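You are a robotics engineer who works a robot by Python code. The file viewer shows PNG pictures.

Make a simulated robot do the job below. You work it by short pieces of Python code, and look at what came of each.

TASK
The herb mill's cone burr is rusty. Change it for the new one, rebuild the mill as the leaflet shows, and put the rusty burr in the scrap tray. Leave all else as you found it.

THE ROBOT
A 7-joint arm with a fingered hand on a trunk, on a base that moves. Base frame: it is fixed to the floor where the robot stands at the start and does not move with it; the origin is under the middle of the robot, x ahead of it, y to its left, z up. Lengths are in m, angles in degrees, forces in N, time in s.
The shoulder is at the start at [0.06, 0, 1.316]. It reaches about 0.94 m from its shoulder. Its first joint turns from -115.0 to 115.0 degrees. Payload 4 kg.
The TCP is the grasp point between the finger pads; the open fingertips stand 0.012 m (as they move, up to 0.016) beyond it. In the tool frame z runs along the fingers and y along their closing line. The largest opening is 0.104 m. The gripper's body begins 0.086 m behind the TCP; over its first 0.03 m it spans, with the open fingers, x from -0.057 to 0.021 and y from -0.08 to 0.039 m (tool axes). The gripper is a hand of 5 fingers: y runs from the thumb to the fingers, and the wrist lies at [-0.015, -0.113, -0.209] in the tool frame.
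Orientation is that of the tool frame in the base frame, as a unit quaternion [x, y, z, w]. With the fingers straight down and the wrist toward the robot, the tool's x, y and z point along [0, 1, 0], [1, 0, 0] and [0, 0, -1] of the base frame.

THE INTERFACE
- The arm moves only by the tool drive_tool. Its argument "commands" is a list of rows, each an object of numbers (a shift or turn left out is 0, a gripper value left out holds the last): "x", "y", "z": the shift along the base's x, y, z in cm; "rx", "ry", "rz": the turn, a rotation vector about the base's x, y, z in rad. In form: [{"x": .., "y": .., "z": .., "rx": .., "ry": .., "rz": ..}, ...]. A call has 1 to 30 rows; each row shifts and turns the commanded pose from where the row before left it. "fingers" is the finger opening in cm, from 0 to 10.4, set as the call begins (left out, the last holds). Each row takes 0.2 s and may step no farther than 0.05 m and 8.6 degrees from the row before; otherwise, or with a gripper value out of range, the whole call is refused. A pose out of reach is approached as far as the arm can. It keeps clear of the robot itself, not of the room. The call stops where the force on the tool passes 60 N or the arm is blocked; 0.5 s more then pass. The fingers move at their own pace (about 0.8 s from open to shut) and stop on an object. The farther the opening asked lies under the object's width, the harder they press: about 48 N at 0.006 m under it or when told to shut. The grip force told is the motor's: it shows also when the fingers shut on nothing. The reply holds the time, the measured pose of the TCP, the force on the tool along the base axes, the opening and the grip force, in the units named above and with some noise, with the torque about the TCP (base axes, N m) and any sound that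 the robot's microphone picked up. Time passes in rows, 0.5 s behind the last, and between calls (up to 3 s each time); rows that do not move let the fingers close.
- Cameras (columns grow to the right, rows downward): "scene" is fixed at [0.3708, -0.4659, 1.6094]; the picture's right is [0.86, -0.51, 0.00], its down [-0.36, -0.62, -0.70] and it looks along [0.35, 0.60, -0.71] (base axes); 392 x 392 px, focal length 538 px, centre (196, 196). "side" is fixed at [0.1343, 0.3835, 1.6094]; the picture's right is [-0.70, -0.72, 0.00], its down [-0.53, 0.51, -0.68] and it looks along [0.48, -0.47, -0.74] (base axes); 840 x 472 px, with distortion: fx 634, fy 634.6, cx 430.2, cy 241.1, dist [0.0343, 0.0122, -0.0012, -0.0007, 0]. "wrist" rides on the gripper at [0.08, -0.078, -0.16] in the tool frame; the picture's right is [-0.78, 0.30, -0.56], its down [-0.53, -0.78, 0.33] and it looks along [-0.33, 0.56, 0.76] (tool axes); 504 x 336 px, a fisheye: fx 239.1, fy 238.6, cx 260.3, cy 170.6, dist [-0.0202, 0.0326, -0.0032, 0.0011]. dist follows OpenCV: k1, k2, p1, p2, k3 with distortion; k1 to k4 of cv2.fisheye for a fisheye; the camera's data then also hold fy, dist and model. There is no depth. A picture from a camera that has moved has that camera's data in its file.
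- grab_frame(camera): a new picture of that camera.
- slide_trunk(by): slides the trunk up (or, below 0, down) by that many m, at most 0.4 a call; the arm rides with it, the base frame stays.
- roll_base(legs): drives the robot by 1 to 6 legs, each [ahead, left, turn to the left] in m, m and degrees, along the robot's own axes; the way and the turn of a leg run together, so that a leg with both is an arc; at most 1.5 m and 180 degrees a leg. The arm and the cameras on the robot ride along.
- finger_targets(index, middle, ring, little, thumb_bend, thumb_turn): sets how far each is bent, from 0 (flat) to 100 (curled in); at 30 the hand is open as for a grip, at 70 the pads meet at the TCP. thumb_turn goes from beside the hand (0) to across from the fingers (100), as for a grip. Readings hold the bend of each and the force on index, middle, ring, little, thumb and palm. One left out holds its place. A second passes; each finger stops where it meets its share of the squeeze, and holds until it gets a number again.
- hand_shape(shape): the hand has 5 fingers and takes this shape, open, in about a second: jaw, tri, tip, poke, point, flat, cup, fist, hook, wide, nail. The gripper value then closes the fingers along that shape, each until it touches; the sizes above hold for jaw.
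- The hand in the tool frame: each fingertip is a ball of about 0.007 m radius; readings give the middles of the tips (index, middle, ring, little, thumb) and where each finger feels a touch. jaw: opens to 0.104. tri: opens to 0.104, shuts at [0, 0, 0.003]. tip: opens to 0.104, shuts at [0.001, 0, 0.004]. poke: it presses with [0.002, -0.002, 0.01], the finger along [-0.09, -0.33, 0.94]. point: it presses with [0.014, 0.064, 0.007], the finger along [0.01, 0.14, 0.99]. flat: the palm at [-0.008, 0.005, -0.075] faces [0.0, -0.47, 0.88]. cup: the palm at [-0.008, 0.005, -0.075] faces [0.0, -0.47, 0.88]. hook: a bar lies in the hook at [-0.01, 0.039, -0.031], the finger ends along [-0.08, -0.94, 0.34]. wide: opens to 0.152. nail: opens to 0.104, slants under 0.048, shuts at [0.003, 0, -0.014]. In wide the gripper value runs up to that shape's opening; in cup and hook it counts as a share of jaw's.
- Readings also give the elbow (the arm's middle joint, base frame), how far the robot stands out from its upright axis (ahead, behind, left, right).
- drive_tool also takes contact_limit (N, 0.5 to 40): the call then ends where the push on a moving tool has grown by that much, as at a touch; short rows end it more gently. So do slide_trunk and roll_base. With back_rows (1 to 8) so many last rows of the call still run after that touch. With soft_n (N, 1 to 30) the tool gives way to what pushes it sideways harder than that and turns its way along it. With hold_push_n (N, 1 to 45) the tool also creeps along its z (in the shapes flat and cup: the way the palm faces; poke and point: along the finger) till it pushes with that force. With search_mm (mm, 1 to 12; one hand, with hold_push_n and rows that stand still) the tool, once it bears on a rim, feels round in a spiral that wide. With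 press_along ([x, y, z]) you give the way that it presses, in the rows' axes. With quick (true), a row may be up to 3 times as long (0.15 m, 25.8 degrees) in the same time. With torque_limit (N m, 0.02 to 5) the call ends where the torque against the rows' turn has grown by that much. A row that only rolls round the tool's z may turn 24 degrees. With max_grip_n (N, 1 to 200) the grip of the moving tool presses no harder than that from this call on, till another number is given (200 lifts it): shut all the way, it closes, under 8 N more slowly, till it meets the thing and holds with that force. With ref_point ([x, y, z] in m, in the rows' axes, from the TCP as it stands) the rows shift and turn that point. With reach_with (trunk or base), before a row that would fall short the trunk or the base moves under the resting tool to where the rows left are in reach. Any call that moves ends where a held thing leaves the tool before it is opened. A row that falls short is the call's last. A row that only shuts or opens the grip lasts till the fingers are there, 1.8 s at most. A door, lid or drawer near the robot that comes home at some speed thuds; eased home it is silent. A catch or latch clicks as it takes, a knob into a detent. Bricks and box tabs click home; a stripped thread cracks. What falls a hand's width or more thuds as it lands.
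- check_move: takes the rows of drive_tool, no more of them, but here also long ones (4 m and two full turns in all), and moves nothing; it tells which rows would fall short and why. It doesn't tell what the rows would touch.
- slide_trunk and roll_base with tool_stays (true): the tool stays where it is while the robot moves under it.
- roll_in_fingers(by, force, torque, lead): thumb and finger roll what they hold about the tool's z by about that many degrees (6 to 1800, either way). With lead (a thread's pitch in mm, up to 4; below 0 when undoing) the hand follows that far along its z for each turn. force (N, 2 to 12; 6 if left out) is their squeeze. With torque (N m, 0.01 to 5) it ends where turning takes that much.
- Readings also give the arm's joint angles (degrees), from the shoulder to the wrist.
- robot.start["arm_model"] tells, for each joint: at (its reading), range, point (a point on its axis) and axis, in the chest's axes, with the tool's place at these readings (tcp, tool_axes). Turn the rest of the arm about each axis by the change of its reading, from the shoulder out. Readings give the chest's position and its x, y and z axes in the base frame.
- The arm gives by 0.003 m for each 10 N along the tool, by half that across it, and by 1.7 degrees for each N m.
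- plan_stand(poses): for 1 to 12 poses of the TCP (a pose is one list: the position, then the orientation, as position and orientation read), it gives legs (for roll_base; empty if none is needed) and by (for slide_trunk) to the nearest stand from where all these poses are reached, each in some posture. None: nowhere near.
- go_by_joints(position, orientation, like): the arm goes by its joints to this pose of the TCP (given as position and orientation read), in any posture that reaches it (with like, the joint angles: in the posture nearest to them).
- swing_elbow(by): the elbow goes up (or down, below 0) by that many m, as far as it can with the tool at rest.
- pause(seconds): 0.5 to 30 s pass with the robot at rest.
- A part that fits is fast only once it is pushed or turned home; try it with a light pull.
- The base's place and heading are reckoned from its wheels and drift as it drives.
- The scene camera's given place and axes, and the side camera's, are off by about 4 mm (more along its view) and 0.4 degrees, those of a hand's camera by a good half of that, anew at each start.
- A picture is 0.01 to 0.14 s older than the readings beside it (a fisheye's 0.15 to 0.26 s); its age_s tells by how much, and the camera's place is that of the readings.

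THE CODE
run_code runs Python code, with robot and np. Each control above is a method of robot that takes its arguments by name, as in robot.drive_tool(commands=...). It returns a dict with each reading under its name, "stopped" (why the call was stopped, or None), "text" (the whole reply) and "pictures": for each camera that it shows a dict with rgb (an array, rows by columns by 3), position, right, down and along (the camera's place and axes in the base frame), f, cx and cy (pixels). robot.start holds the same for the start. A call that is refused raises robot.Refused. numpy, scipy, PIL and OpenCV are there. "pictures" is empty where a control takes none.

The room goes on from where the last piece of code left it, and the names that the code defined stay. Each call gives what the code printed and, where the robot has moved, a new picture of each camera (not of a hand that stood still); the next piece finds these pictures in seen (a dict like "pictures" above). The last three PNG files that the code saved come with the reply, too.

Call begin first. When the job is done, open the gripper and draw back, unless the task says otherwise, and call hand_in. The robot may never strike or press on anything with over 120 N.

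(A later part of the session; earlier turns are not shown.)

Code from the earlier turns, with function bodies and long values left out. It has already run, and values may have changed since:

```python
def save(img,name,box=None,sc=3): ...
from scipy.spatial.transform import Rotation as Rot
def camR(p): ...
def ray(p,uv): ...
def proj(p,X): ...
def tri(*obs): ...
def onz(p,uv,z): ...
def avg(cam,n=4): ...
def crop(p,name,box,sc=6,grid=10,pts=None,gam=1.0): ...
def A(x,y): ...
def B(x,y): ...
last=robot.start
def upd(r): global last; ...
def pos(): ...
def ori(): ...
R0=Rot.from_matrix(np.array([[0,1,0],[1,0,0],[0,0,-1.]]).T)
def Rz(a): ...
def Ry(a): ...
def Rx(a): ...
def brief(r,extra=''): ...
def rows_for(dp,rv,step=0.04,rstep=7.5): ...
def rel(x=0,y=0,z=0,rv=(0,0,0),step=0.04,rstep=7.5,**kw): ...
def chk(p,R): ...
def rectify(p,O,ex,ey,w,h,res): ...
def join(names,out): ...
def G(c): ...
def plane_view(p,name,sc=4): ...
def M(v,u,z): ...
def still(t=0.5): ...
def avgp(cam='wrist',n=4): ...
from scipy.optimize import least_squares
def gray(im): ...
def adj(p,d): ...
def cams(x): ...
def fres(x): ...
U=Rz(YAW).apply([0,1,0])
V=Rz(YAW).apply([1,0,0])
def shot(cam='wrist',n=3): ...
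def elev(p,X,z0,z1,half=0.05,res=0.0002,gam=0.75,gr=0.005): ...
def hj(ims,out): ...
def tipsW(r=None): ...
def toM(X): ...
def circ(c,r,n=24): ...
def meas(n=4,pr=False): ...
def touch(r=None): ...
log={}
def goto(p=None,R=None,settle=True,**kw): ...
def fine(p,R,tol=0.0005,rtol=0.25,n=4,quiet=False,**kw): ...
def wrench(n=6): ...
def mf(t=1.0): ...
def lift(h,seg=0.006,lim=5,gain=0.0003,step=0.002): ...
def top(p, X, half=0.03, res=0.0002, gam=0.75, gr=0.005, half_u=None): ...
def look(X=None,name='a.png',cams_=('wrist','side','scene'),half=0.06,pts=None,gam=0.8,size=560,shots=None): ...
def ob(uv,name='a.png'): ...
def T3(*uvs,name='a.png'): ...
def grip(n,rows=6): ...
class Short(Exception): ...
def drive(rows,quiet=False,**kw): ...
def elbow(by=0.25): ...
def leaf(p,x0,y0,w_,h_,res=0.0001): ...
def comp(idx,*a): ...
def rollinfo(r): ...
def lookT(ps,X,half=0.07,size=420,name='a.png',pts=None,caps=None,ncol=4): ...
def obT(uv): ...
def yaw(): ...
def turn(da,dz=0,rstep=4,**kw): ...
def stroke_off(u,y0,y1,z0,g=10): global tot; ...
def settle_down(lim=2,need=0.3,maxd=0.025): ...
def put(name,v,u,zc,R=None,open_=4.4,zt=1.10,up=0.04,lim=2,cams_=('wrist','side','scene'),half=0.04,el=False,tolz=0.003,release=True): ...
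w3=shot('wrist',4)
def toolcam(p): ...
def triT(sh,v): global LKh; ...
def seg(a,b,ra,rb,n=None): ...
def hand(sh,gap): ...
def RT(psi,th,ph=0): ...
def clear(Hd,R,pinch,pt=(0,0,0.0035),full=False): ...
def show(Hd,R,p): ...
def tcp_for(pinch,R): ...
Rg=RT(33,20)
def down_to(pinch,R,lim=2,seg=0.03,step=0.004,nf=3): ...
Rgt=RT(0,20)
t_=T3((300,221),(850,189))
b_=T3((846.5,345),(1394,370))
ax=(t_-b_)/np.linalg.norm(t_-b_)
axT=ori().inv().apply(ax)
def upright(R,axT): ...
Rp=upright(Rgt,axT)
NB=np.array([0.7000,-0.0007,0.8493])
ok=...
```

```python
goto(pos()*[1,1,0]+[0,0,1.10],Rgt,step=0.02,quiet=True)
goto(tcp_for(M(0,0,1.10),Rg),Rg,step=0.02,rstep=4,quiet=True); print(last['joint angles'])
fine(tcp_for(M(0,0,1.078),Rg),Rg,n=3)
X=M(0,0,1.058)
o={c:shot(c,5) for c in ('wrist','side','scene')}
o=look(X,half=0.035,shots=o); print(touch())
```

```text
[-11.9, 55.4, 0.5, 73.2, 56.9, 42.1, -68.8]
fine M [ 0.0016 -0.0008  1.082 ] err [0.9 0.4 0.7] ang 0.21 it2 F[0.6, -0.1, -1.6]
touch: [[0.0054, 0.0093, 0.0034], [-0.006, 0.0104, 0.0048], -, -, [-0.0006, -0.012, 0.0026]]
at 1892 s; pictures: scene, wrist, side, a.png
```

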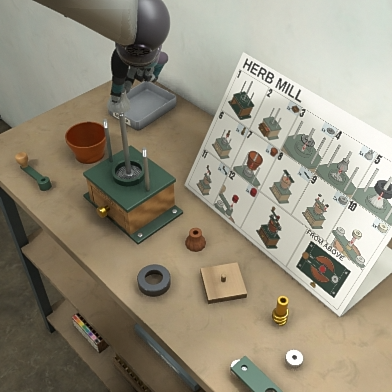

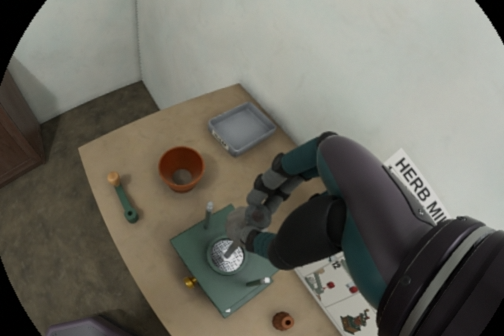

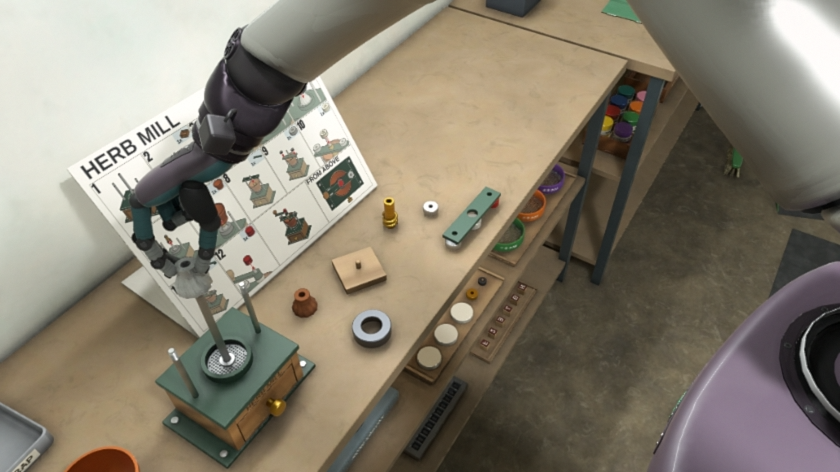

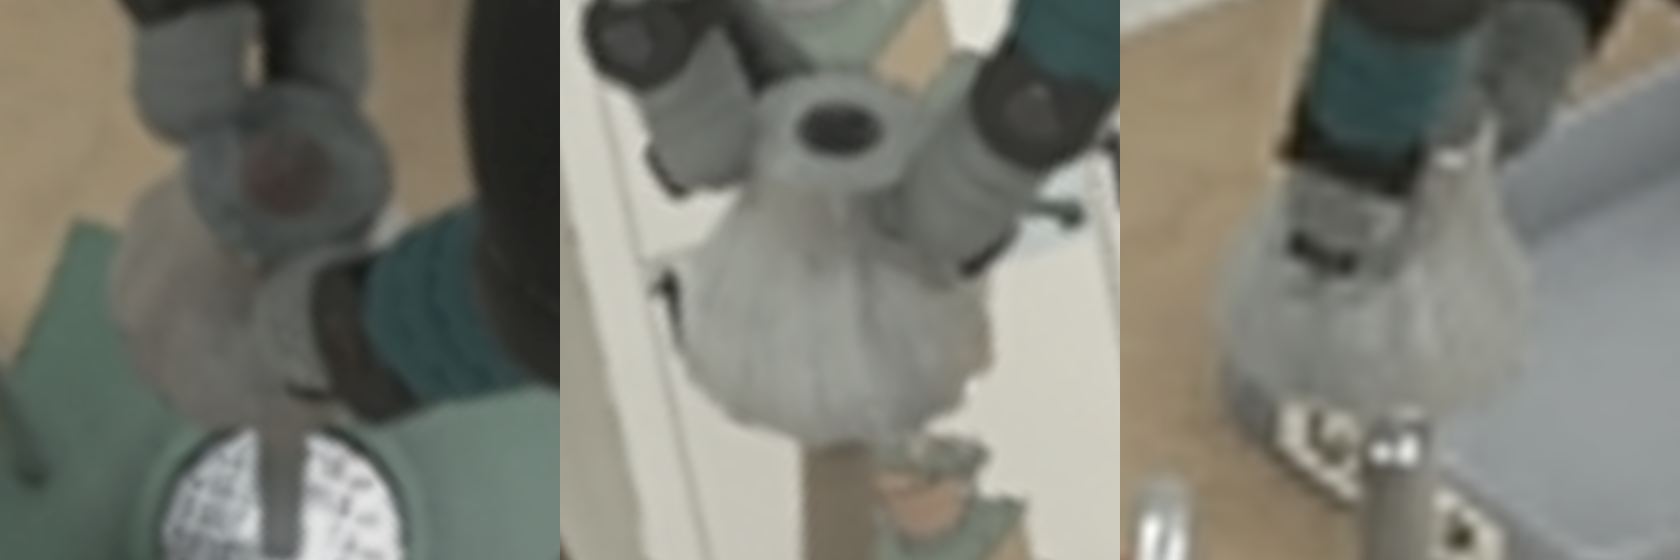

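```python
def fitpose(items,c0,a0=(0,0,1.),name='a.png',prior=None):
    # items: (h along the axis from ref point, radius, [pixels]); radius 0 = a centre point
    rays=[(h,r,ray(*ob(uv,name))) for h,r,l in items for uv in l]
    def f(x):
        a=np.array([x[3],x[4],1.]); a/=np.linalg.norm(a); out=[]
        for h,r,(o_,d) in rays:
            c=x[:3]+h*a
            if r==0:
                e=np.cross(d,[0,0,1.]); e/=np.linalg.norm(e); out+=[2*(c-o_)@e,2*(c-o_)@np.cross(d,e)]
            else:
                q=o_+d*((c-o_)@a)/(d@a)-c; n=q/np.linalg.norm(q); t=np.cross(a,n); m=np.cross(t,d); m/=np.linalg.norm(m)
                out.append((np.linalg.norm(q)-r)*abs(m@n))
        out+=[x[3]*0.002,x[4]*0.002]
        return np.array(out)*1000
    s=least_squares(f,np.r_[c0,a0[0]/a0[2],a0[1]/a0[2]],x_scale=[.001]*3+[.02]*2); x=s.x; a=np.array([x[3],x[4],1.]); a/=np.linalg.norm(a)
    print('ref M',toM(x[:3])[0],'axis(v,u)',np.degrees([a@V,a@U]),'res',np.round(s.fun,1))
    return x[:3],a
def circA(c,a,r,n=24):
    e=np.cross(a,[1,0,0]); e/=np.linalg.norm(e); f=np.cross(a,e); t=np.linspace(0,2*np.pi,n,endpoint=False)
    return c+r*(np.outer(np.cos(t),e)+np.outer(np.sin(t),f))
c_,a_=fitpose([(0,0,[(287,176),(840,129)]),(0,0.012,[(389,170),(290,82),(840,68),(840,193)]),
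 (-0.033,0.0195,[(110,295),(135,370),(200,425),(680,340),(730,413),(835,447),(940,410),(992,340),(1218,335),(1250,390),(1400,418),(1490,400),(1532,325)])],pos())
cb=c_-0.034*a_; print('bottom',toM(cb)[0])
_=look(X,half=0.035,shots=o,pts=np.vstack([circA(c_,a_,0.012),circA(c_-0.033*a_,a_,0.0195),circ(M(0,0,1.0325),0.004,8)]),name='b.png')
```

```text
ref M [ 0.0023 -0.0003  1.0828] axis(v,u) [ 6.9057 -3.3257] res [ 0.3  1.9 -1.7 -0.2 -0.2  1.3  0.1  0.5  0.4 -0.9 -1.4 -0.1  0.1  1.2
 -0.   0.3  1.6  2.4 -0.3 -0.6  0.2  0.3 -0.1]
bottom [-0.0018  0.0017  1.0491]
at 1892 s; pictures: b.png
```

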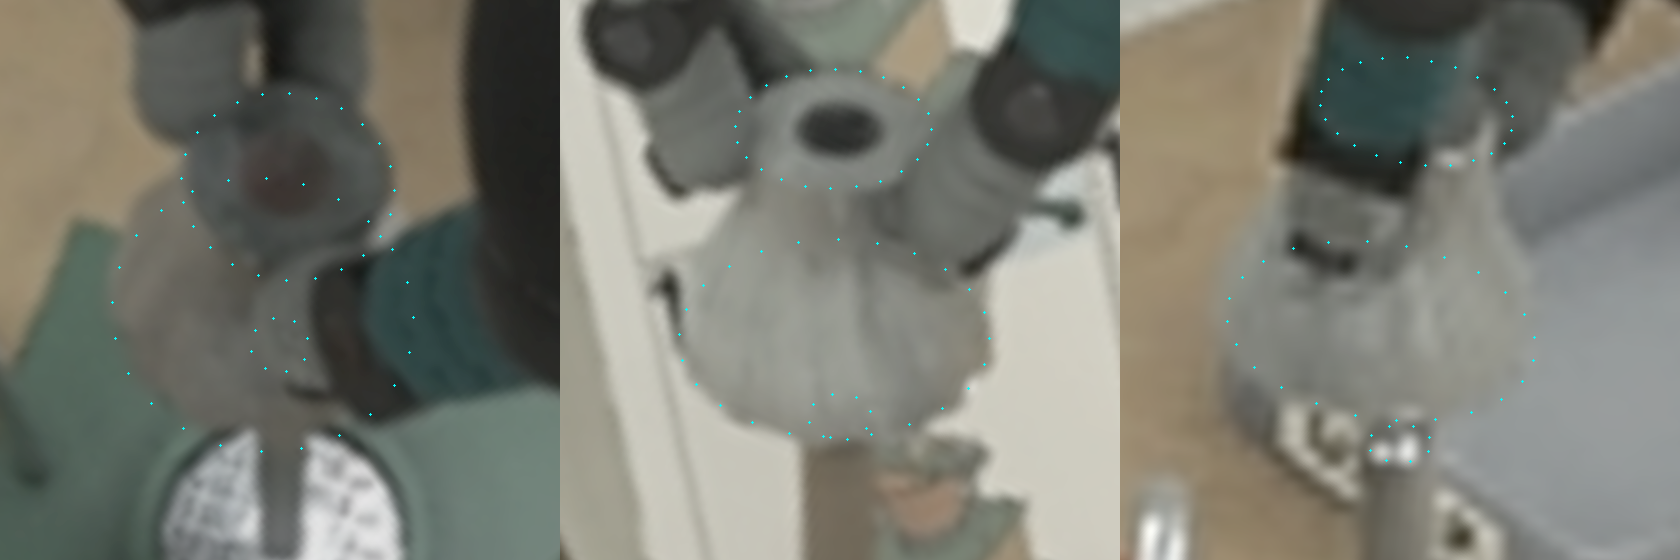

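```python
def hold(cb,a): return ori().inv().apply(cb-pos()), ori().inv().apply(a)
cbT,aT=hold(cb,a_)
Ri=upright(Rg,aT)
def aim(X,R,cT): return np.array(X)-R.apply(cT)
goto(aim(M(0,0,1.045),Ri,cbT),Ri,rstep=2,step=0.005,quiet=True)
fine(aim(M(0,0,1.039),Ri,cbT),Ri,n=4,contact_limit=2)
def elevs(z0,z1,half=0.03,u=0,name='a.png',cams_=('wrist','side','scene'),n=4,res=0.00011,gam=0.75):
    o={c:shot(c,n) for c in cams_}
    hj([elev(o[c],M(0,u,0),z0,z1,half,res,gam) for c in o],name)
    print({c:np.round((lambda d:np.array([d[1],-d[0]])/np.hypot(d[0],d[1]))(toM(M(0,u,0))[0]-toM(o[c]['position'])[0]),2).tolist() for c in o},'= picture right in (v,u)')
    return o
o=elevs(1.0,1.09)
```

```text
fine M [-0.001  -0.0005  1.0734] err [-0.4  0.   1.2] ang 0.44 it3 F[0.7, 0.6, -0.9]
{'wrist': [0.16, -0.99], 'side': [-0.46, -0.89], 'scene': [0.83, -0.56]} = picture right in (v,u)
at 1906 s; pictures: scene, wrist, side, a.png
```

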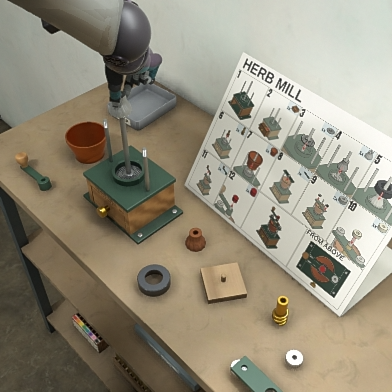

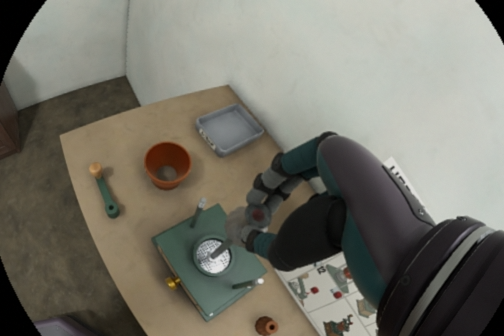

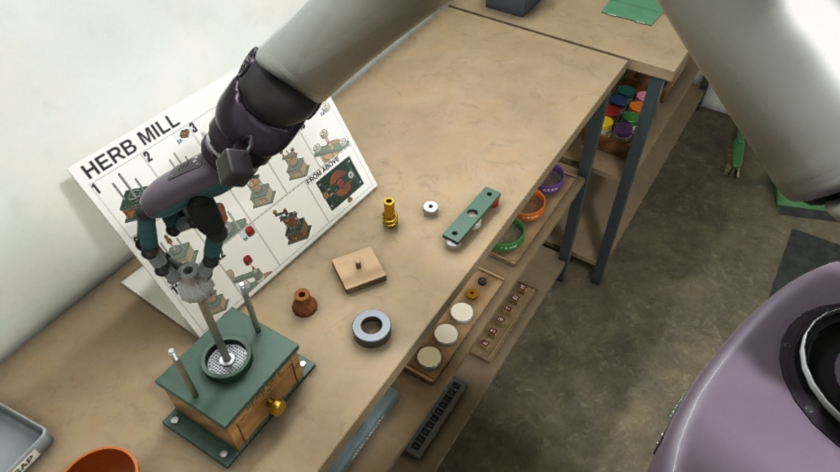

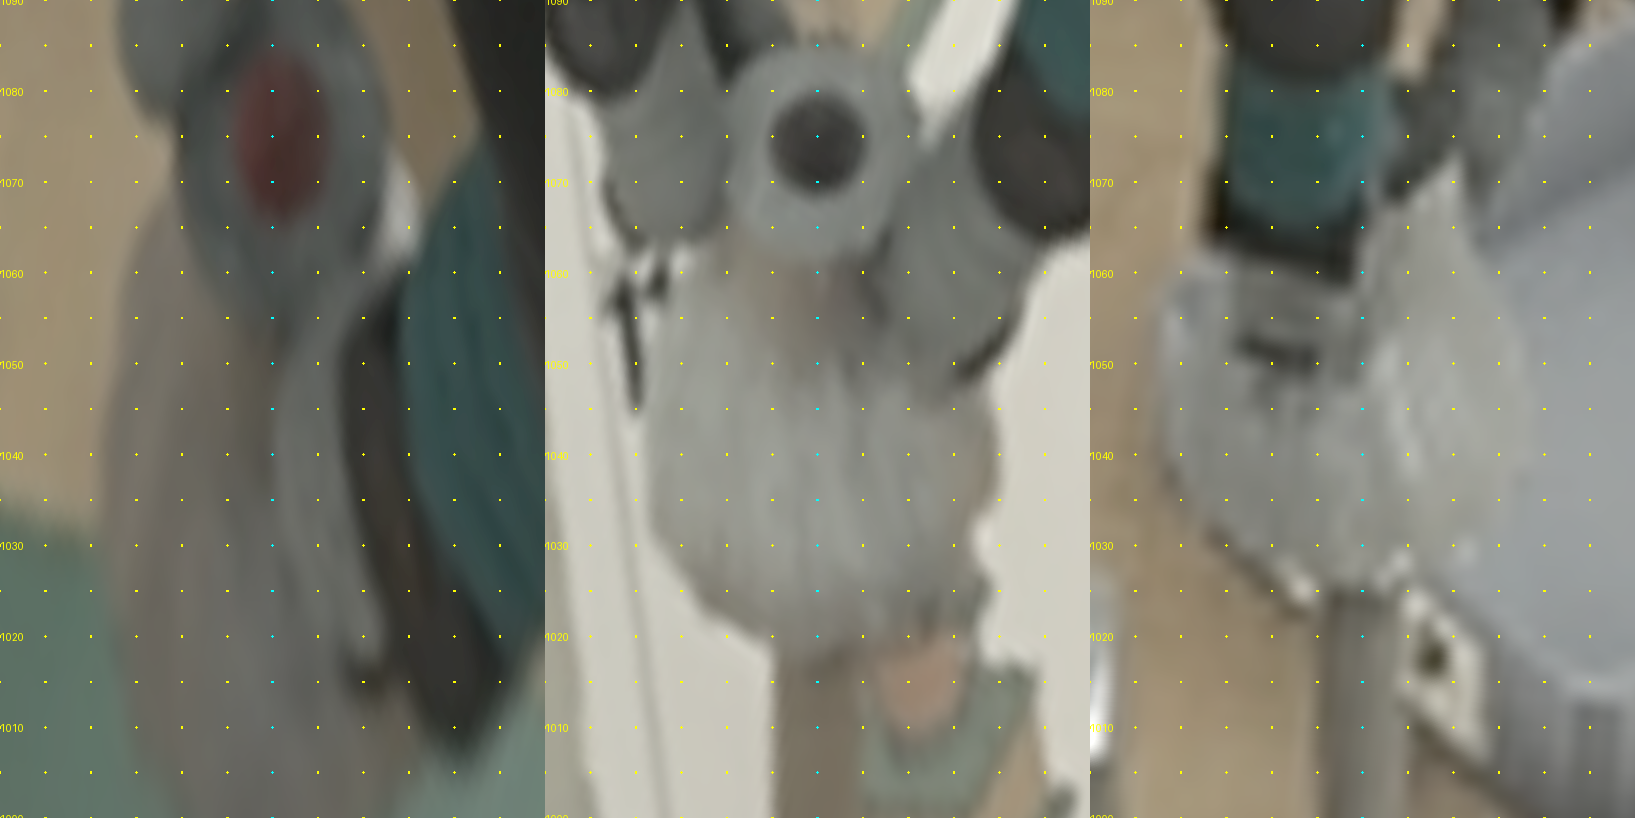

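```python
def relM(v=0,u=0,z=0,**kw):
    d=v*V+u*U; return rel(x=d[0],y=d[1],z=z,**kw)
relM(0.0014,-0.0003,-0.002,quiet=True); print(mf(1.5),toM(pos())[0])
def lower(h,seg=0.004,lim=3,gain=0.0002,step=0.0015,w=0,fmax=2.5):
    z1=pos()[2]-h; F=mf()
    while pos()[2]>z1+0.001:
        d=np.clip(F[:2]*gain,-0.001,0.001)*(np.linalg.norm(F[:2])>0.6)
        r=rel(x=d[0],y=d[1],z=-min(seg,pos()[2]-z1),step=step,contact_limit=lim,quiet=True)
        F=mf(); print(toM(pos())[0],'Fvuz',np.round([F@V,F@U,F[2]],2),last['torque'],last['finger forces'],last['finger_gap'],[l for l in r['text'].split('\n') if 'heard' in l])
        if F[2]+w>fmax or (r['stopped'] and F[2]+w>1.0): return False
    return True
ok=lower(0.02,w=1.4)
o=elevs(1.0,1.09)
```

```text
[-0.02 -0.05 -1.27] [ 0.0015 -0.0016  1.0705]
[ 0.0014 -0.0014  1.0665] Fvuz [ 0.05  0.21 -1.18] [-0.02, 0.01, -0.01] [4.1, 5.0, 0.0, 0.1, 8.2, 0.0] 0.0165 []
[ 0.0014 -0.0018  1.0618] Fvuz [-0.24 -0.22 -1.55] [-0.01, 0.03, -0.01] [4.1, 4.8, 0.1, 0.0, 8.1, 0.0] 0.0165 []
[ 0.001  -0.001   1.0595] Fvuz [-0.48 -0.1  -1.23] [0.01, 0.0, -0.01] [4.1, 5.3, 0.1, 0.1, 8.7, 0.1] 0.0179 []
[ 0.0026 -0.0018  1.0551] Fvuz [-0.61  0.34 -1.41] [0.01, 0.0, -0.02] [4.0, 4.9, 0.1, 0.0, 8.4, 0.0] 0.0179 []
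[ 0.0008 -0.0011  1.0508] Fvuz [-1.03  0.24 -0.91] [0.0, 0.03, -0.01] [4.2, 4.8, 0.1, 0.0, 8.6, 0.1] 0.017 []
{'wrist': [0.16, -0.99], 'side': [-0.46, -0.89], 'scene': [0.83, -0.56]} = picture right in (v,u)
at 1919 s; pictures: scene, wrist, side, a.png
```

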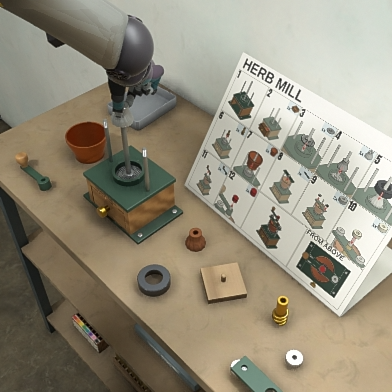

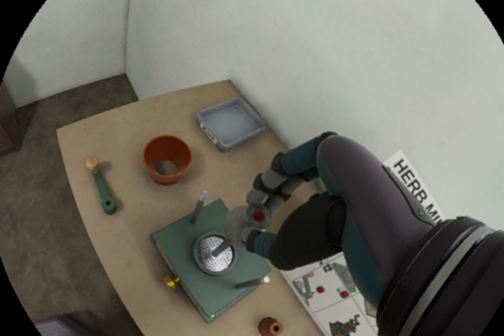

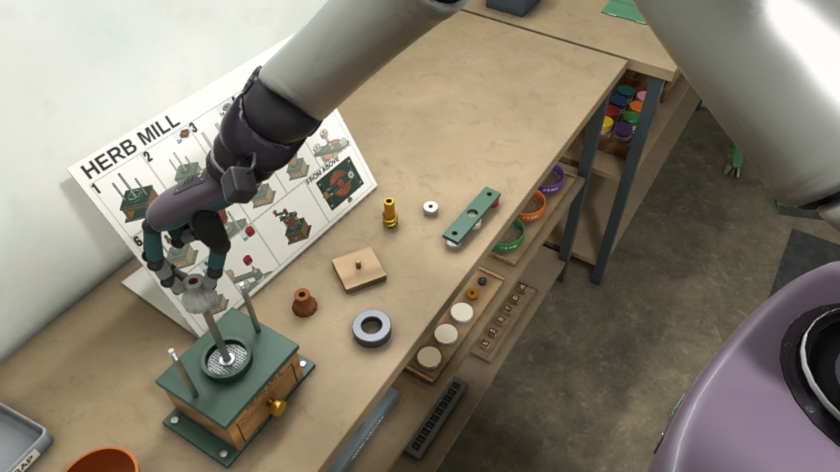

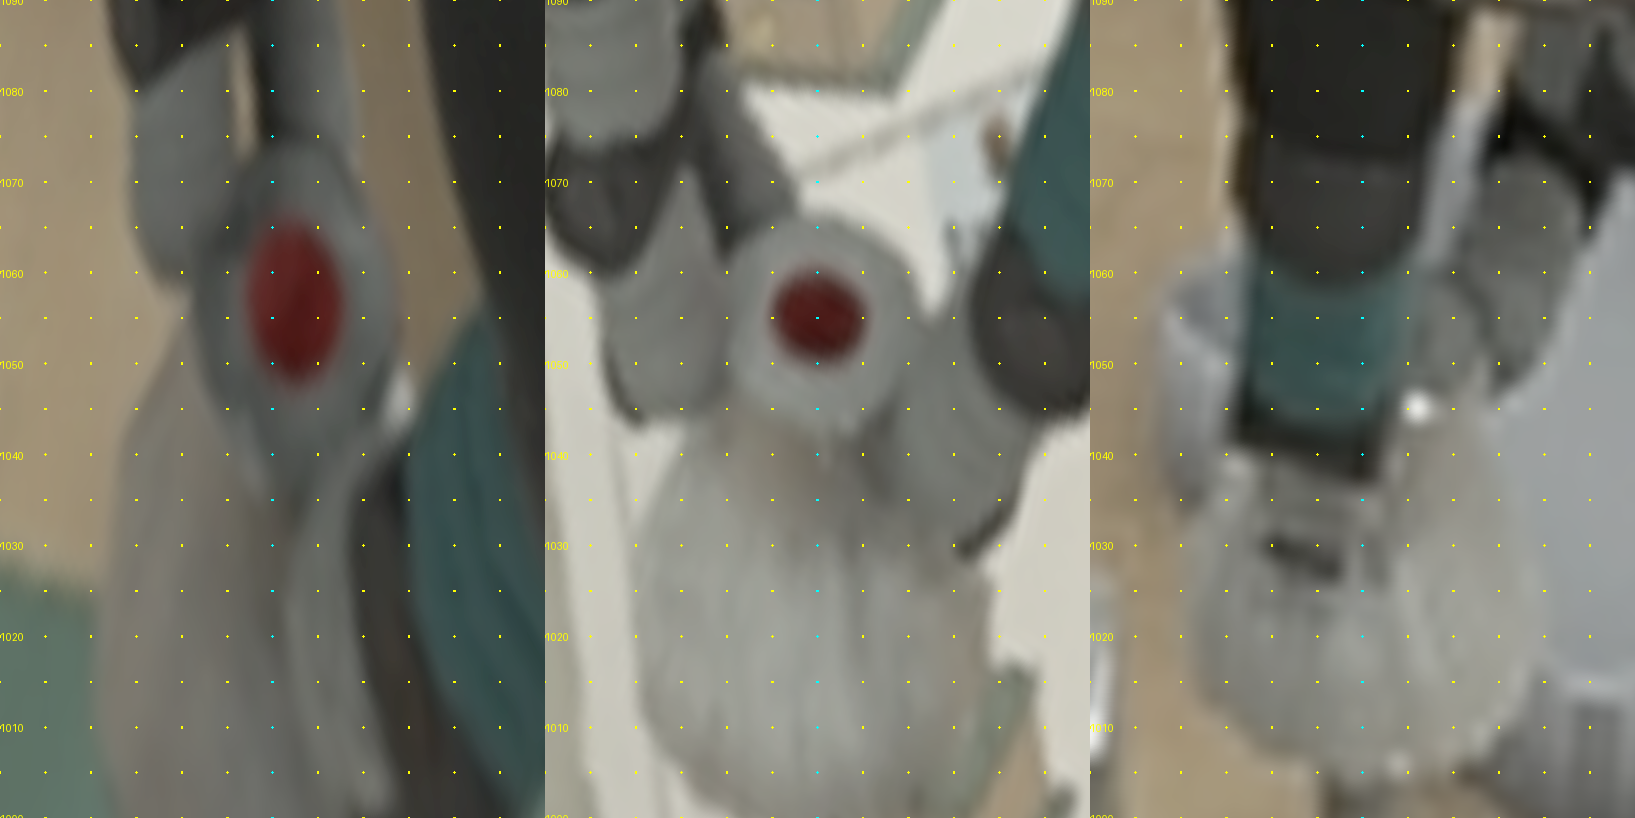

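```python
ok=lower(0.035,seg=0.007,w=1.4,step=0.002)
if ok:
    dR=(Rg*ori().inv()).as_rotvec(); print(np.degrees(dR))
    ref=ori().apply(np.array([-0.002,0,0.004]))
    for i in range(3):
        drive(rows_for(np.zeros(3),dR/3,rstep=1),ref_point=list(map(float,ref)),quiet=True); F=mf(); print(toM(pos())[0],F,last['torque'],touch())
        d=np.clip(F[:2]*0.0003,-0.001,0.001); rel(x=d[0],y=d[1],quiet=True)
    ok=lower(0.06,seg=0.01,w=1.4,step=0.002,fmax=3)
o=look(M(0,-0.01,0.98),half=0.08)
```

```text
[ 0.0028 -0.0023  1.0437] Fvuz [-2.45  0.79 -0.04] [-0.01, 0.04, 0.02] [4.9, 4.1, 0.0, 0.0, 9.4, 0.1] 0.0174 []
[ 0.0017 -0.      1.0372] Fvuz [-1.2   0.15 -1.01] [-0.04, 0.02, -0.01] [4.9, 4.7, 0.0, 0.0, 8.6, 0.0] 0.0174 []
[-0.0007 -0.002   1.0298] Fvuz [ 0.58 -0.21 -1.25] [-0.01, 0.0, -0.02] [5.0, 5.6, 0.0, 0.1, 8.0, 0.1] 0.0171 []
[-0.0001 -0.001   1.022 ] Fvuz [ 0.15  0.46 -1.31] [0.0, 0.01, 0.01] [6.3, 5.2, 0.1, 0.1, 8.9, 0.0] 0.0172 []
[ 0.0005 -0.0011  1.0166] Fvuz [ 0.07 -0.02 -1.34] [0.01, 0.0, -0.01] [6.1, 5.3, 0.0, 0.0, 9.0, 0.0] 0.0173 []
[ 1.469   7.2421 -0.4184]
[ 0.0005 -0.0011  1.0169] [ 0.97  0.18 -1.17] [-0.04, -0.07, 0.01] touch: [[0.006, 0.01, 0.003], [-0.0068, 0.0098, 0.0047], -, -, [0.0006, -0.0109, 0.0025]]
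[ 0.0011 -0.0009  1.0166] [-1.77  1.31 -1.87] [-0.03, 0.01, -0.01] touch: [[0.006, 0.0098, 0.0026], [-0.0071, 0.0099, 0.005], -, -, [-0.0014, -0.0121, 0.0032]]
[ 0.0017 -0.      1.0154] [-0.23 -0.44 -0.54] [0.0, -0.02, -0.05] touch: [[0.0056, 0.0098, 0.003], [-0.0072, 0.0101, 0.0065], -, -, [-0.0013, -0.0123, 0.0038]]
[ 0.0014 -0.0003  1.007 ] Fvuz [-0.55 -0.19  0.  ] [-0.01, -0.09, 0.04] [5.3, 5.8, 0.0, 0.0, 8.5, 0.0] 0.0166 []
[-0.0001 -0.0013  0.997 ] Fvuz [ 2.6   0.29 -0.85] [0.01, -0.1, -0.01] [5.9, 7.1, 0.0, 0.1, 7.9, 0.0] 0.0163 []
[ 0.0015 -0.002   0.9874] Fvuz [-2.12  1.09  0.12] [-0.04, -0.05, -0.01] [5.1, 4.9, 0.0, 0.0, 9.4, 0.0] 0.0164 []
[0.0007 0.0005 0.9773] Fvuz [-2.32  2.3   0.4 ] [0.04, -0.07, 0.02] [5.3, 5.5, 0.0, 0.0, 9.4, 0.1] 0.016 []
[0.001  0.0003 0.9668] Fvuz [ 1.3  -0.7  -1.17] [0.01, -0.02, 0.02] [4.6, 7.1, 0.0, 0.0, 9.1, 0.0] 0.0157 []
[0.0017 0.0006 0.957 ] Fvuz [ 0.37 -0.38 -1.21] [0.02, -0.02, 0.01] [4.6, 6.5, 0.1, 0.0, 8.6, 0.1] 0.0158 []
[0.0008 0.0007 0.9552] Fvuz [ 0.51 -0.4  -1.19] [0.02, -0.01, 0.01] [3.8, 6.0, 0.0, 0.1, 8.9, 0.0] 0.016 []
at 1957 s; pictures: scene, wrist, side, a.png
```

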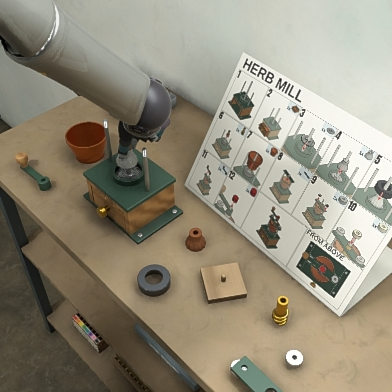

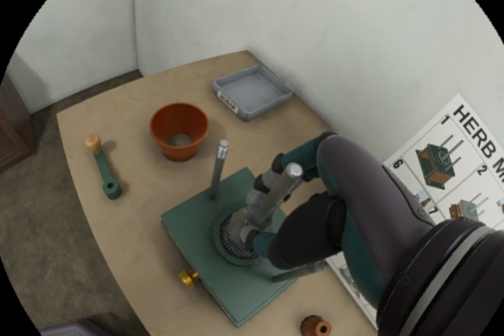

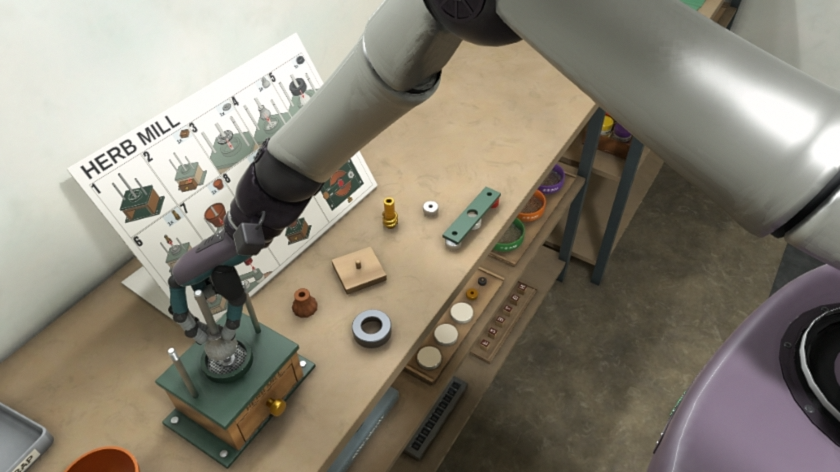

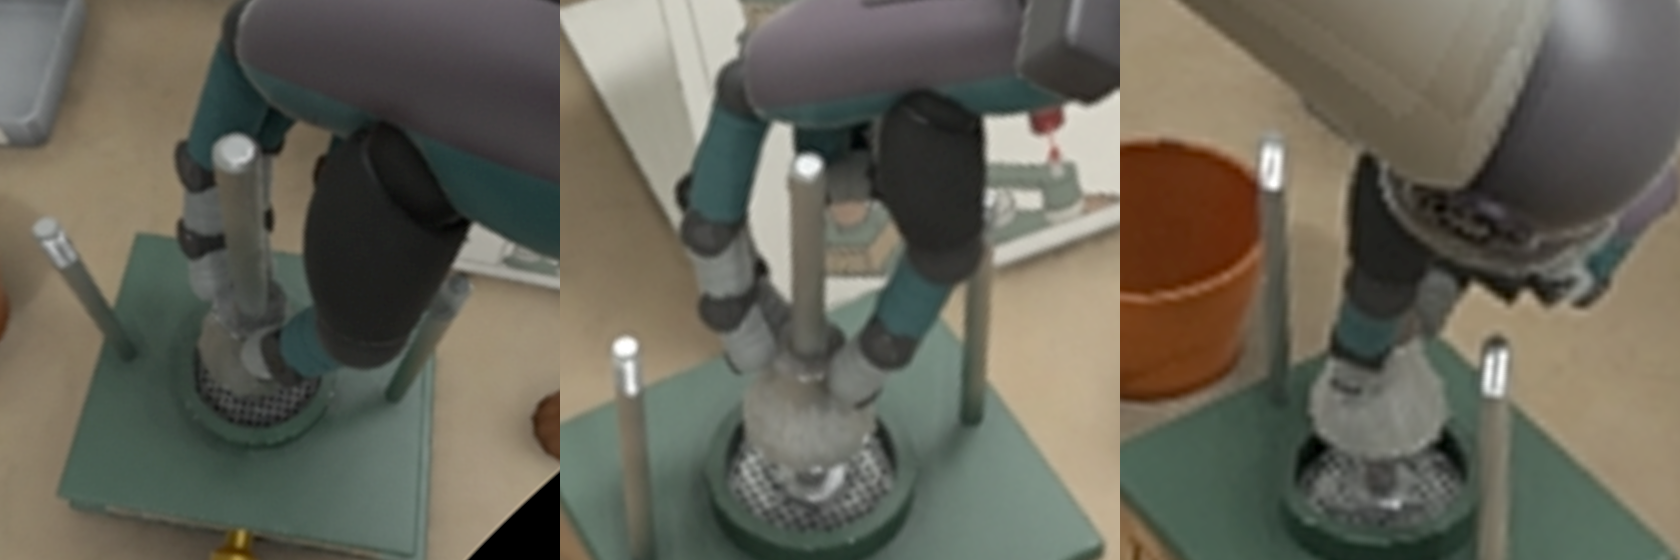

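```python
ok=lower(0.036,seg=0.006,w=1.4,step=0.0015,fmax=3.5); print(touch())
o=look(M(0,0,0.915),half=0.045)
```

```text
[0.0008 0.0019 0.949 ] Fvuz [-0.57 -0.75 -1.1 ] [0.02, 0.01, 0.01] [3.1, 5.5, 0.0, 0.0, 8.7, 0.0] 0.0165 []
[-0.0001 -0.0001  0.9429] Fvuz [ 0.64 -0.05 -1.38] [0.02, 0.02, 0.01] [3.4, 6.3, 0.1, 0.0, 8.7, 0.1] 0.0169 []
[ 0.0006 -0.0013  0.9353] Fvuz [ 0.47  0.07 -1.14] [-0.02, 0.01, -0.04] [3.2, 6.0, 0.0, 0.0, 8.6, 0.0] 0.017 []
[ 0.0008 -0.0001  0.9311] Fvuz [-1.4   1.66 -0.4 ] [-0.02, -0.02, -0.01] [3.6, 6.2, 0.0, 0.1, 9.2, 0.1] 0.0178 []
t1969.2 p[0.6408, 0.2619, 0.9271] ypr[46.6 -0.4 20. ] F[-1.2, -0.2, -0.9] T[0.02, -0.02, -0.01] gap 0.0178 g10.7 ff[3.0, 6.5, 0.0, 0.1, 9.6, 0.1] STOP:stopped in row 5: the force on the tool changed by as much as was asked; the commanded pose now lies on the row's line, as far along as the tool got 
[-0.0004  0.0004  0.9273] Fvuz [-0.64  0.2  -0.6 ] [0.0, -0.01, 0.01] [3.1, 6.5, 0.0, 0.0, 9.5, 0.0] 0.0178 []
t1971.4 p[0.6409, 0.2622, 0.927] ypr[46.4 -0.3 20. ] F[0.0, -1.6, 0.4] T[0.0, -0.02, -0.02] gap 0.0179 g9.5 ff[3.0, 6.2, 0.0, 0.1, 9.6, 0.0] STOP:stopped in row 4: the force on the tool changed by as much as was asked; the commanded pose now lies on the row's line, as far along as the tool got 
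[-0.0002  0.0007  0.9271] Fvuz [-1.46 -0.6  -0.85] [0.0, -0.04, 0.02] [2.7, 6.2, 0.0, 0.1, 9.6, 0.0] 0.0178 []
t1973.7 p[0.6409, 0.2623, 0.927] ypr[46.6 -0.2 19.9] F[-1.3, -0.9, -0.6] T[0.02, 0.01, 0.02] gap 0.0179 g9.7 ff[2.8, 6.2, 0.0, 0.0, 9.9, 0.0] STOP:stopped in row 4: the force on the tool changed by as much as was asked; the commanded pose now lies on the row's line, as far along as the tool got 
[-0.0002  0.0007  0.9269] Fvuz [-1.55 -0.76  0.13] [-0.03, 0.03, 0.01] [2.8, 6.3, 0.0, 0.0, 10.0, 0.1] 0.0179 []
touch: [[0.006, 0.0088, 0.0018], [-0.0072, 0.0094, 0.0033], -, -, [0.0003, -0.0111, 0.002]]
at 1975 s; pictures: scene, wrist, side, a.png
```

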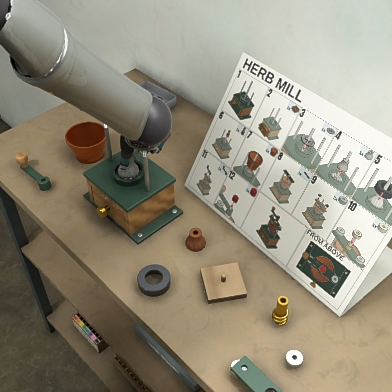

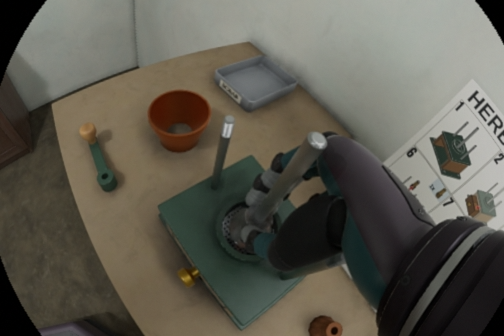

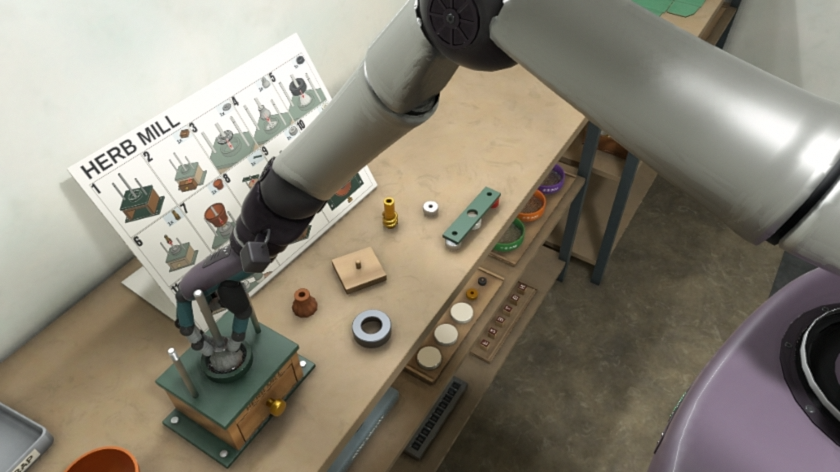

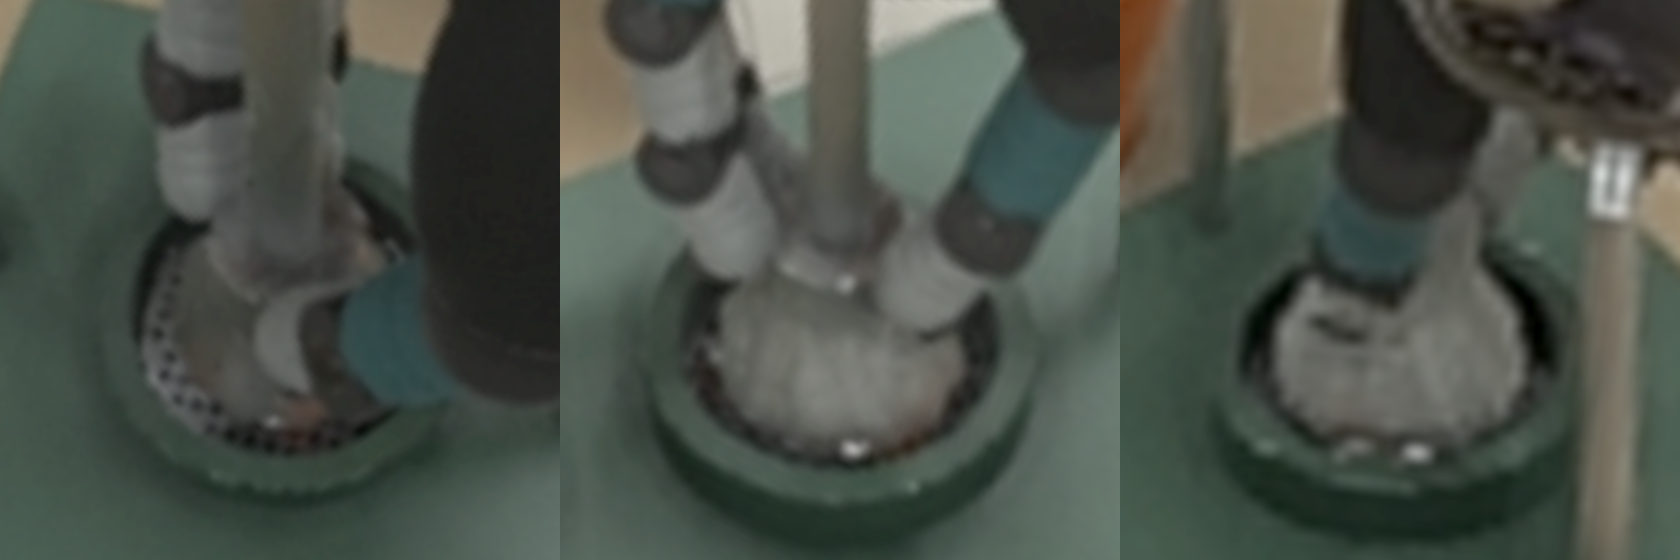

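```python
rel(z=-0.002,step=0.001); print(mf(),pos())
rel(z=0.0015,step=0.001,quiet=True)
drive([{}]*5,fingers=4.0)
rel(z=0.14,step=0.005,contact_limit=3); still(1)
goto(M(-0.03,-0.15,1.07),Rz(30)*Ry(-10)*R0,quiet=True)
s3=shot('side',6)
goto(M(-0.02,-0.16,0.90),Rz(30)*Ry(-30)*R0,step=0.02,quiet=True,contact_limit=3); still(1.5); print(last['joint angles'])
w5=shot('wrist',4); s4=shot('scene',6)
hj([elev(p,M(0,0,0),0.86,0.96,0.04,0.00015) for p in (w5,w3,s3)],'a.png')
```

```text
t1975.4 p[0.6418, 0.2625, 0.9273] ypr[46.6 -0.3 20.1] F[0.3, -0.1, 3.1] T[-0.01, -0.03, 0.0] gap 0.0179 g10.4 ff[3.1, 7.3, 0.0, 0.0, 9.9, 0.1]  
[-0.59  0.09  3.79] [0.6419 0.2625 0.9273]
t1979.2 p[0.6423, 0.263, 0.9272] ypr[46.7 -0.3 20.2] F[0.1, -0.8, 0.4] T[0.01, -0.01, 0.03] gap 0.0411 g0.0 ff[0.0, 0.0, 0.0, 0.0, 0.0, 0.0]  
t1985.3 p[0.6418, 0.2616, 1.0658] ypr[46.6 -0.2 19.9] F[0.5, 0.4, 0.2] T[0.01, 0.0, -0.03] gap 0.0411 g0.0 ff[0.1, 0.0, 0.0, 0.1, 0.0, 0.1]  
[-3.3, 81.5, -5.7, 86.6, 147.9, 60.3, -168.4]
at 2001 s; pictures: scene, wrist, side, a.png
```

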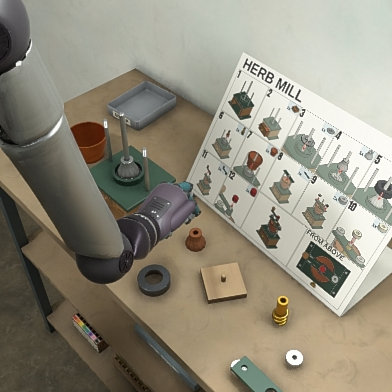

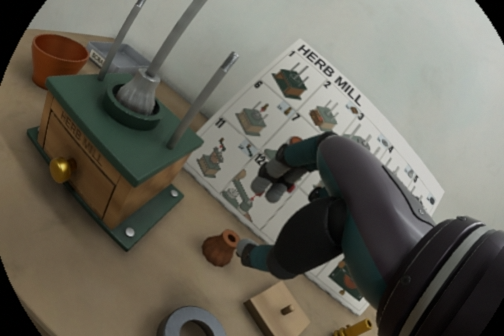

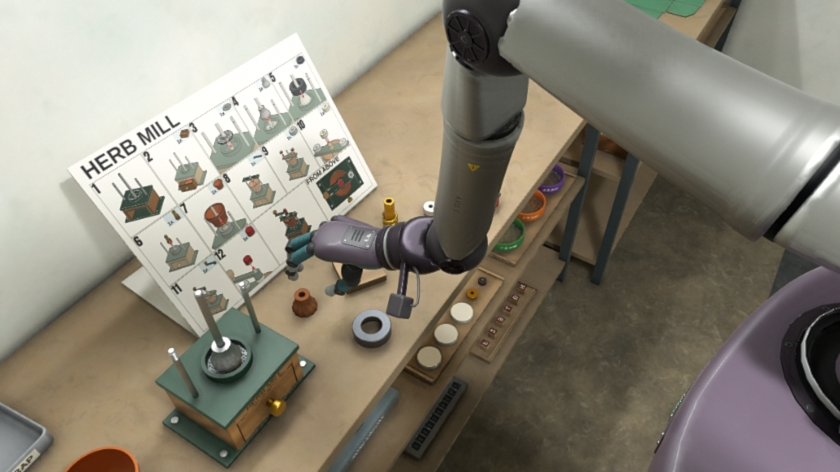

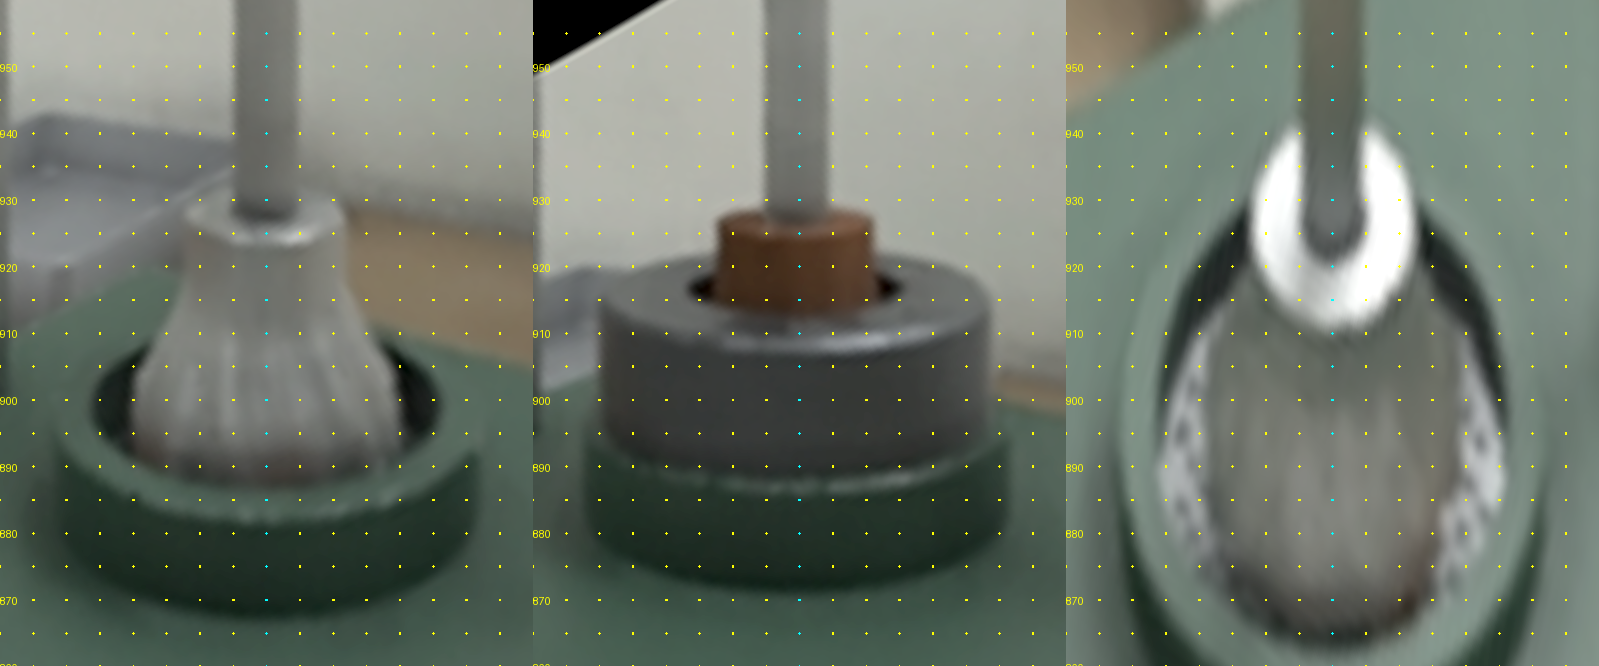

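```python
goto(M(-0.06,-0.17,0.96),Rz(10)*Ry(-5)*R0,quiet=True); print(last['joint angles'])
goto(M(-0.095,-0.18,0.90),Rgt,quiet=True,fingers=7.2); print(last['joint angles'])
fine(M(-0.095,-0.18,0.86),Rgt,n=2)
o=look(M(-0.096,-0.18,0.82),half=0.045,pts=circ(M(-0.096,-0.18,0.8215),0.016))
```

```text
[-21.9, 62.9, -19.5, 99.7, 156.4, 26.8, -144.8]
[6.3, 71.9, 0.0, 90.7, 116.2, 31.5, -125.3]
fine M [-0.0975 -0.1795  0.8604] err [-2.5 -0.1  0.4] ang 0.50 it1 F[0.7, 0.2, -0.6]
at 2012 s; pictures: scene, wrist, side, a.png
```

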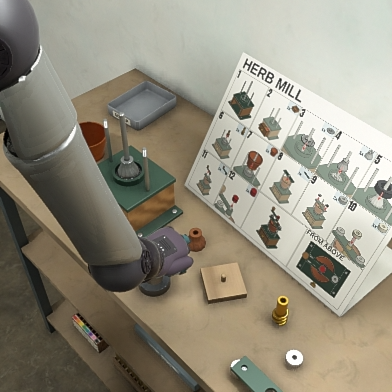

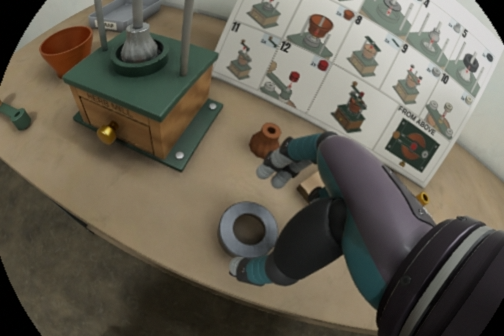

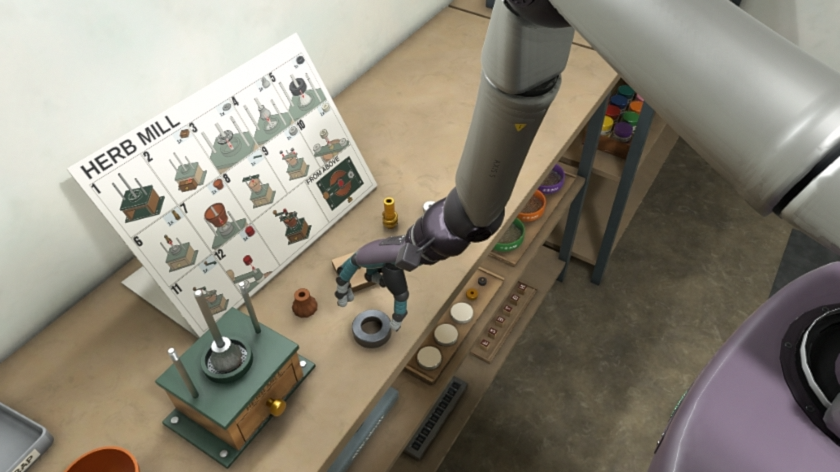

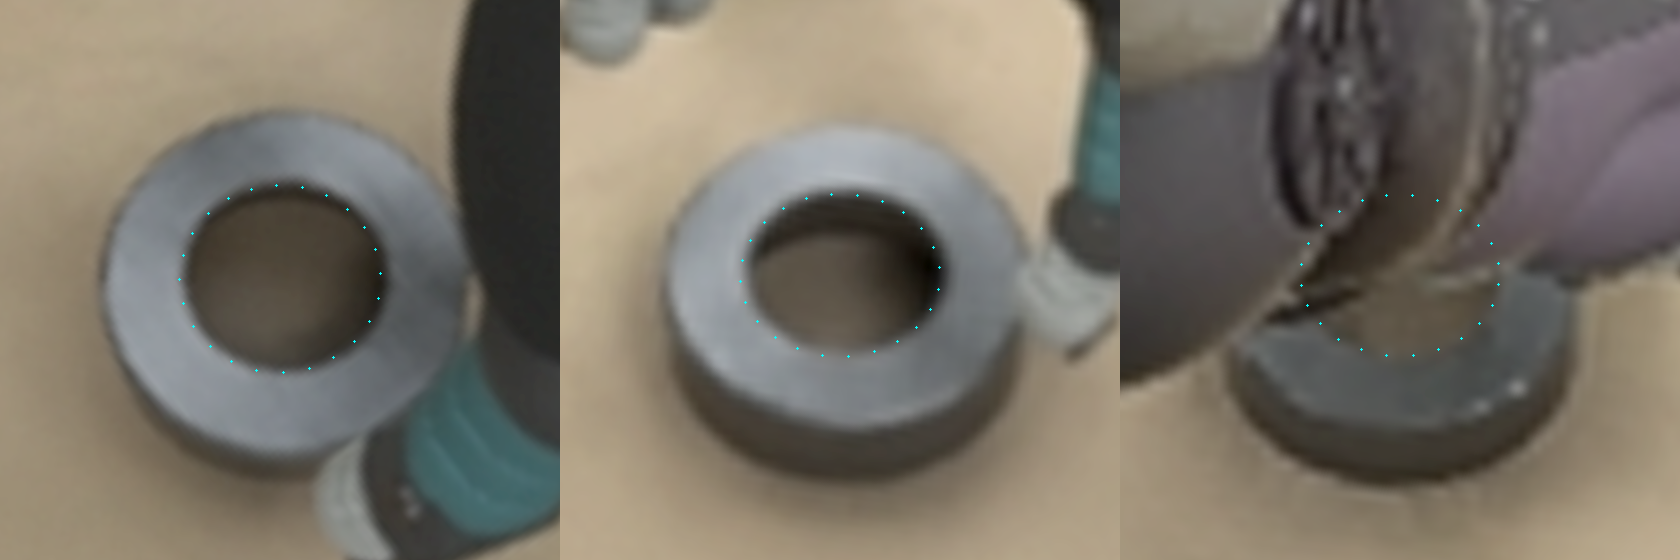

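```python
ok=down_to(M(-0.0962,-0.181,0.8145),Rgt,seg=0.02,step=0.003,nf=4)
if ok:
    grip(12)
    rel(z=0.02,step=0.004); print(touch(),mf())
    goto(pos()*[1,1,0]+[0,0,1.08],Rgt,step=0.02,quiet=True)
    goto(tcp_for(M(0,0,1.08),Rg),Rg,step=0.02,rstep=4,quiet=True); print(last['joint angles'])
    fine(tcp_for(M(0,0,1.06),Rg),Rg,n=2); print(touch())
    o=look(pos(),half=0.04,gam=0.65)
```

```text
fine M [-0.0962 -0.1827  0.8177] err [ 0.1 -0.4 -0.1] ang 0.16 it2 F[-0.2, 1.4, 1.1]
t2031.6 p[0.592, 0.0611, 0.8177] ypr[14.2 -0.2 20. ] F[0.8, -0.8, 0.3] T[-0.02, 0.03, 0.0] gap 0.0503 g12.1 ff[6.1, 5.0, 0.0, 0.0, 11.2, 0.0]  
touch: [[0.0074, 0.029, 0.0038], [-0.0073, 0.0276, 0.004], -, -, [0.0007, -0.0282, 0.0033]] [[0.0089, 0.0335, 0.0042], [-0.0085, 0.0311, 0.0046], [0.0007, -0.0339, 0.0033]] meanF [-0.17 -0.39 -0.05] M [-0.0963 -0.1827  0.8177]
t2033.0 p[0.5918, 0.0613, 0.8368] ypr[14.  -0.2 20. ] F[-0.2, -0.7, -1.5] T[-0.02, -0.02, 0.0] gap 0.0504 g12.0 ff[6.1, 5.1, 0.1, 0.0, 10.9, 0.0]  
touch: [[0.008, 0.0289, 0.0033], [-0.0071, 0.0284, 0.0037], -, -, [0.0012, -0.0282, 0.0031]] [-0.09 -0.26 -1.66]
[-13.8, 58.2, -2.9, 72.2, 61.9, 42.9, -72.9]
fine M [-0.0005 -0.0029  1.0638] err [-0.6 -2.1  0.5] ang 0.09 it1 F[1.0, -0.7, -1.4]
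touch: [[0.007, 0.0292, 0.004], [-0.0067, 0.0277, 0.0048], -, -, [0.0009, -0.0278, 0.0031]]
at 2048 s; pictures: scene, wrist, side, a.png
```

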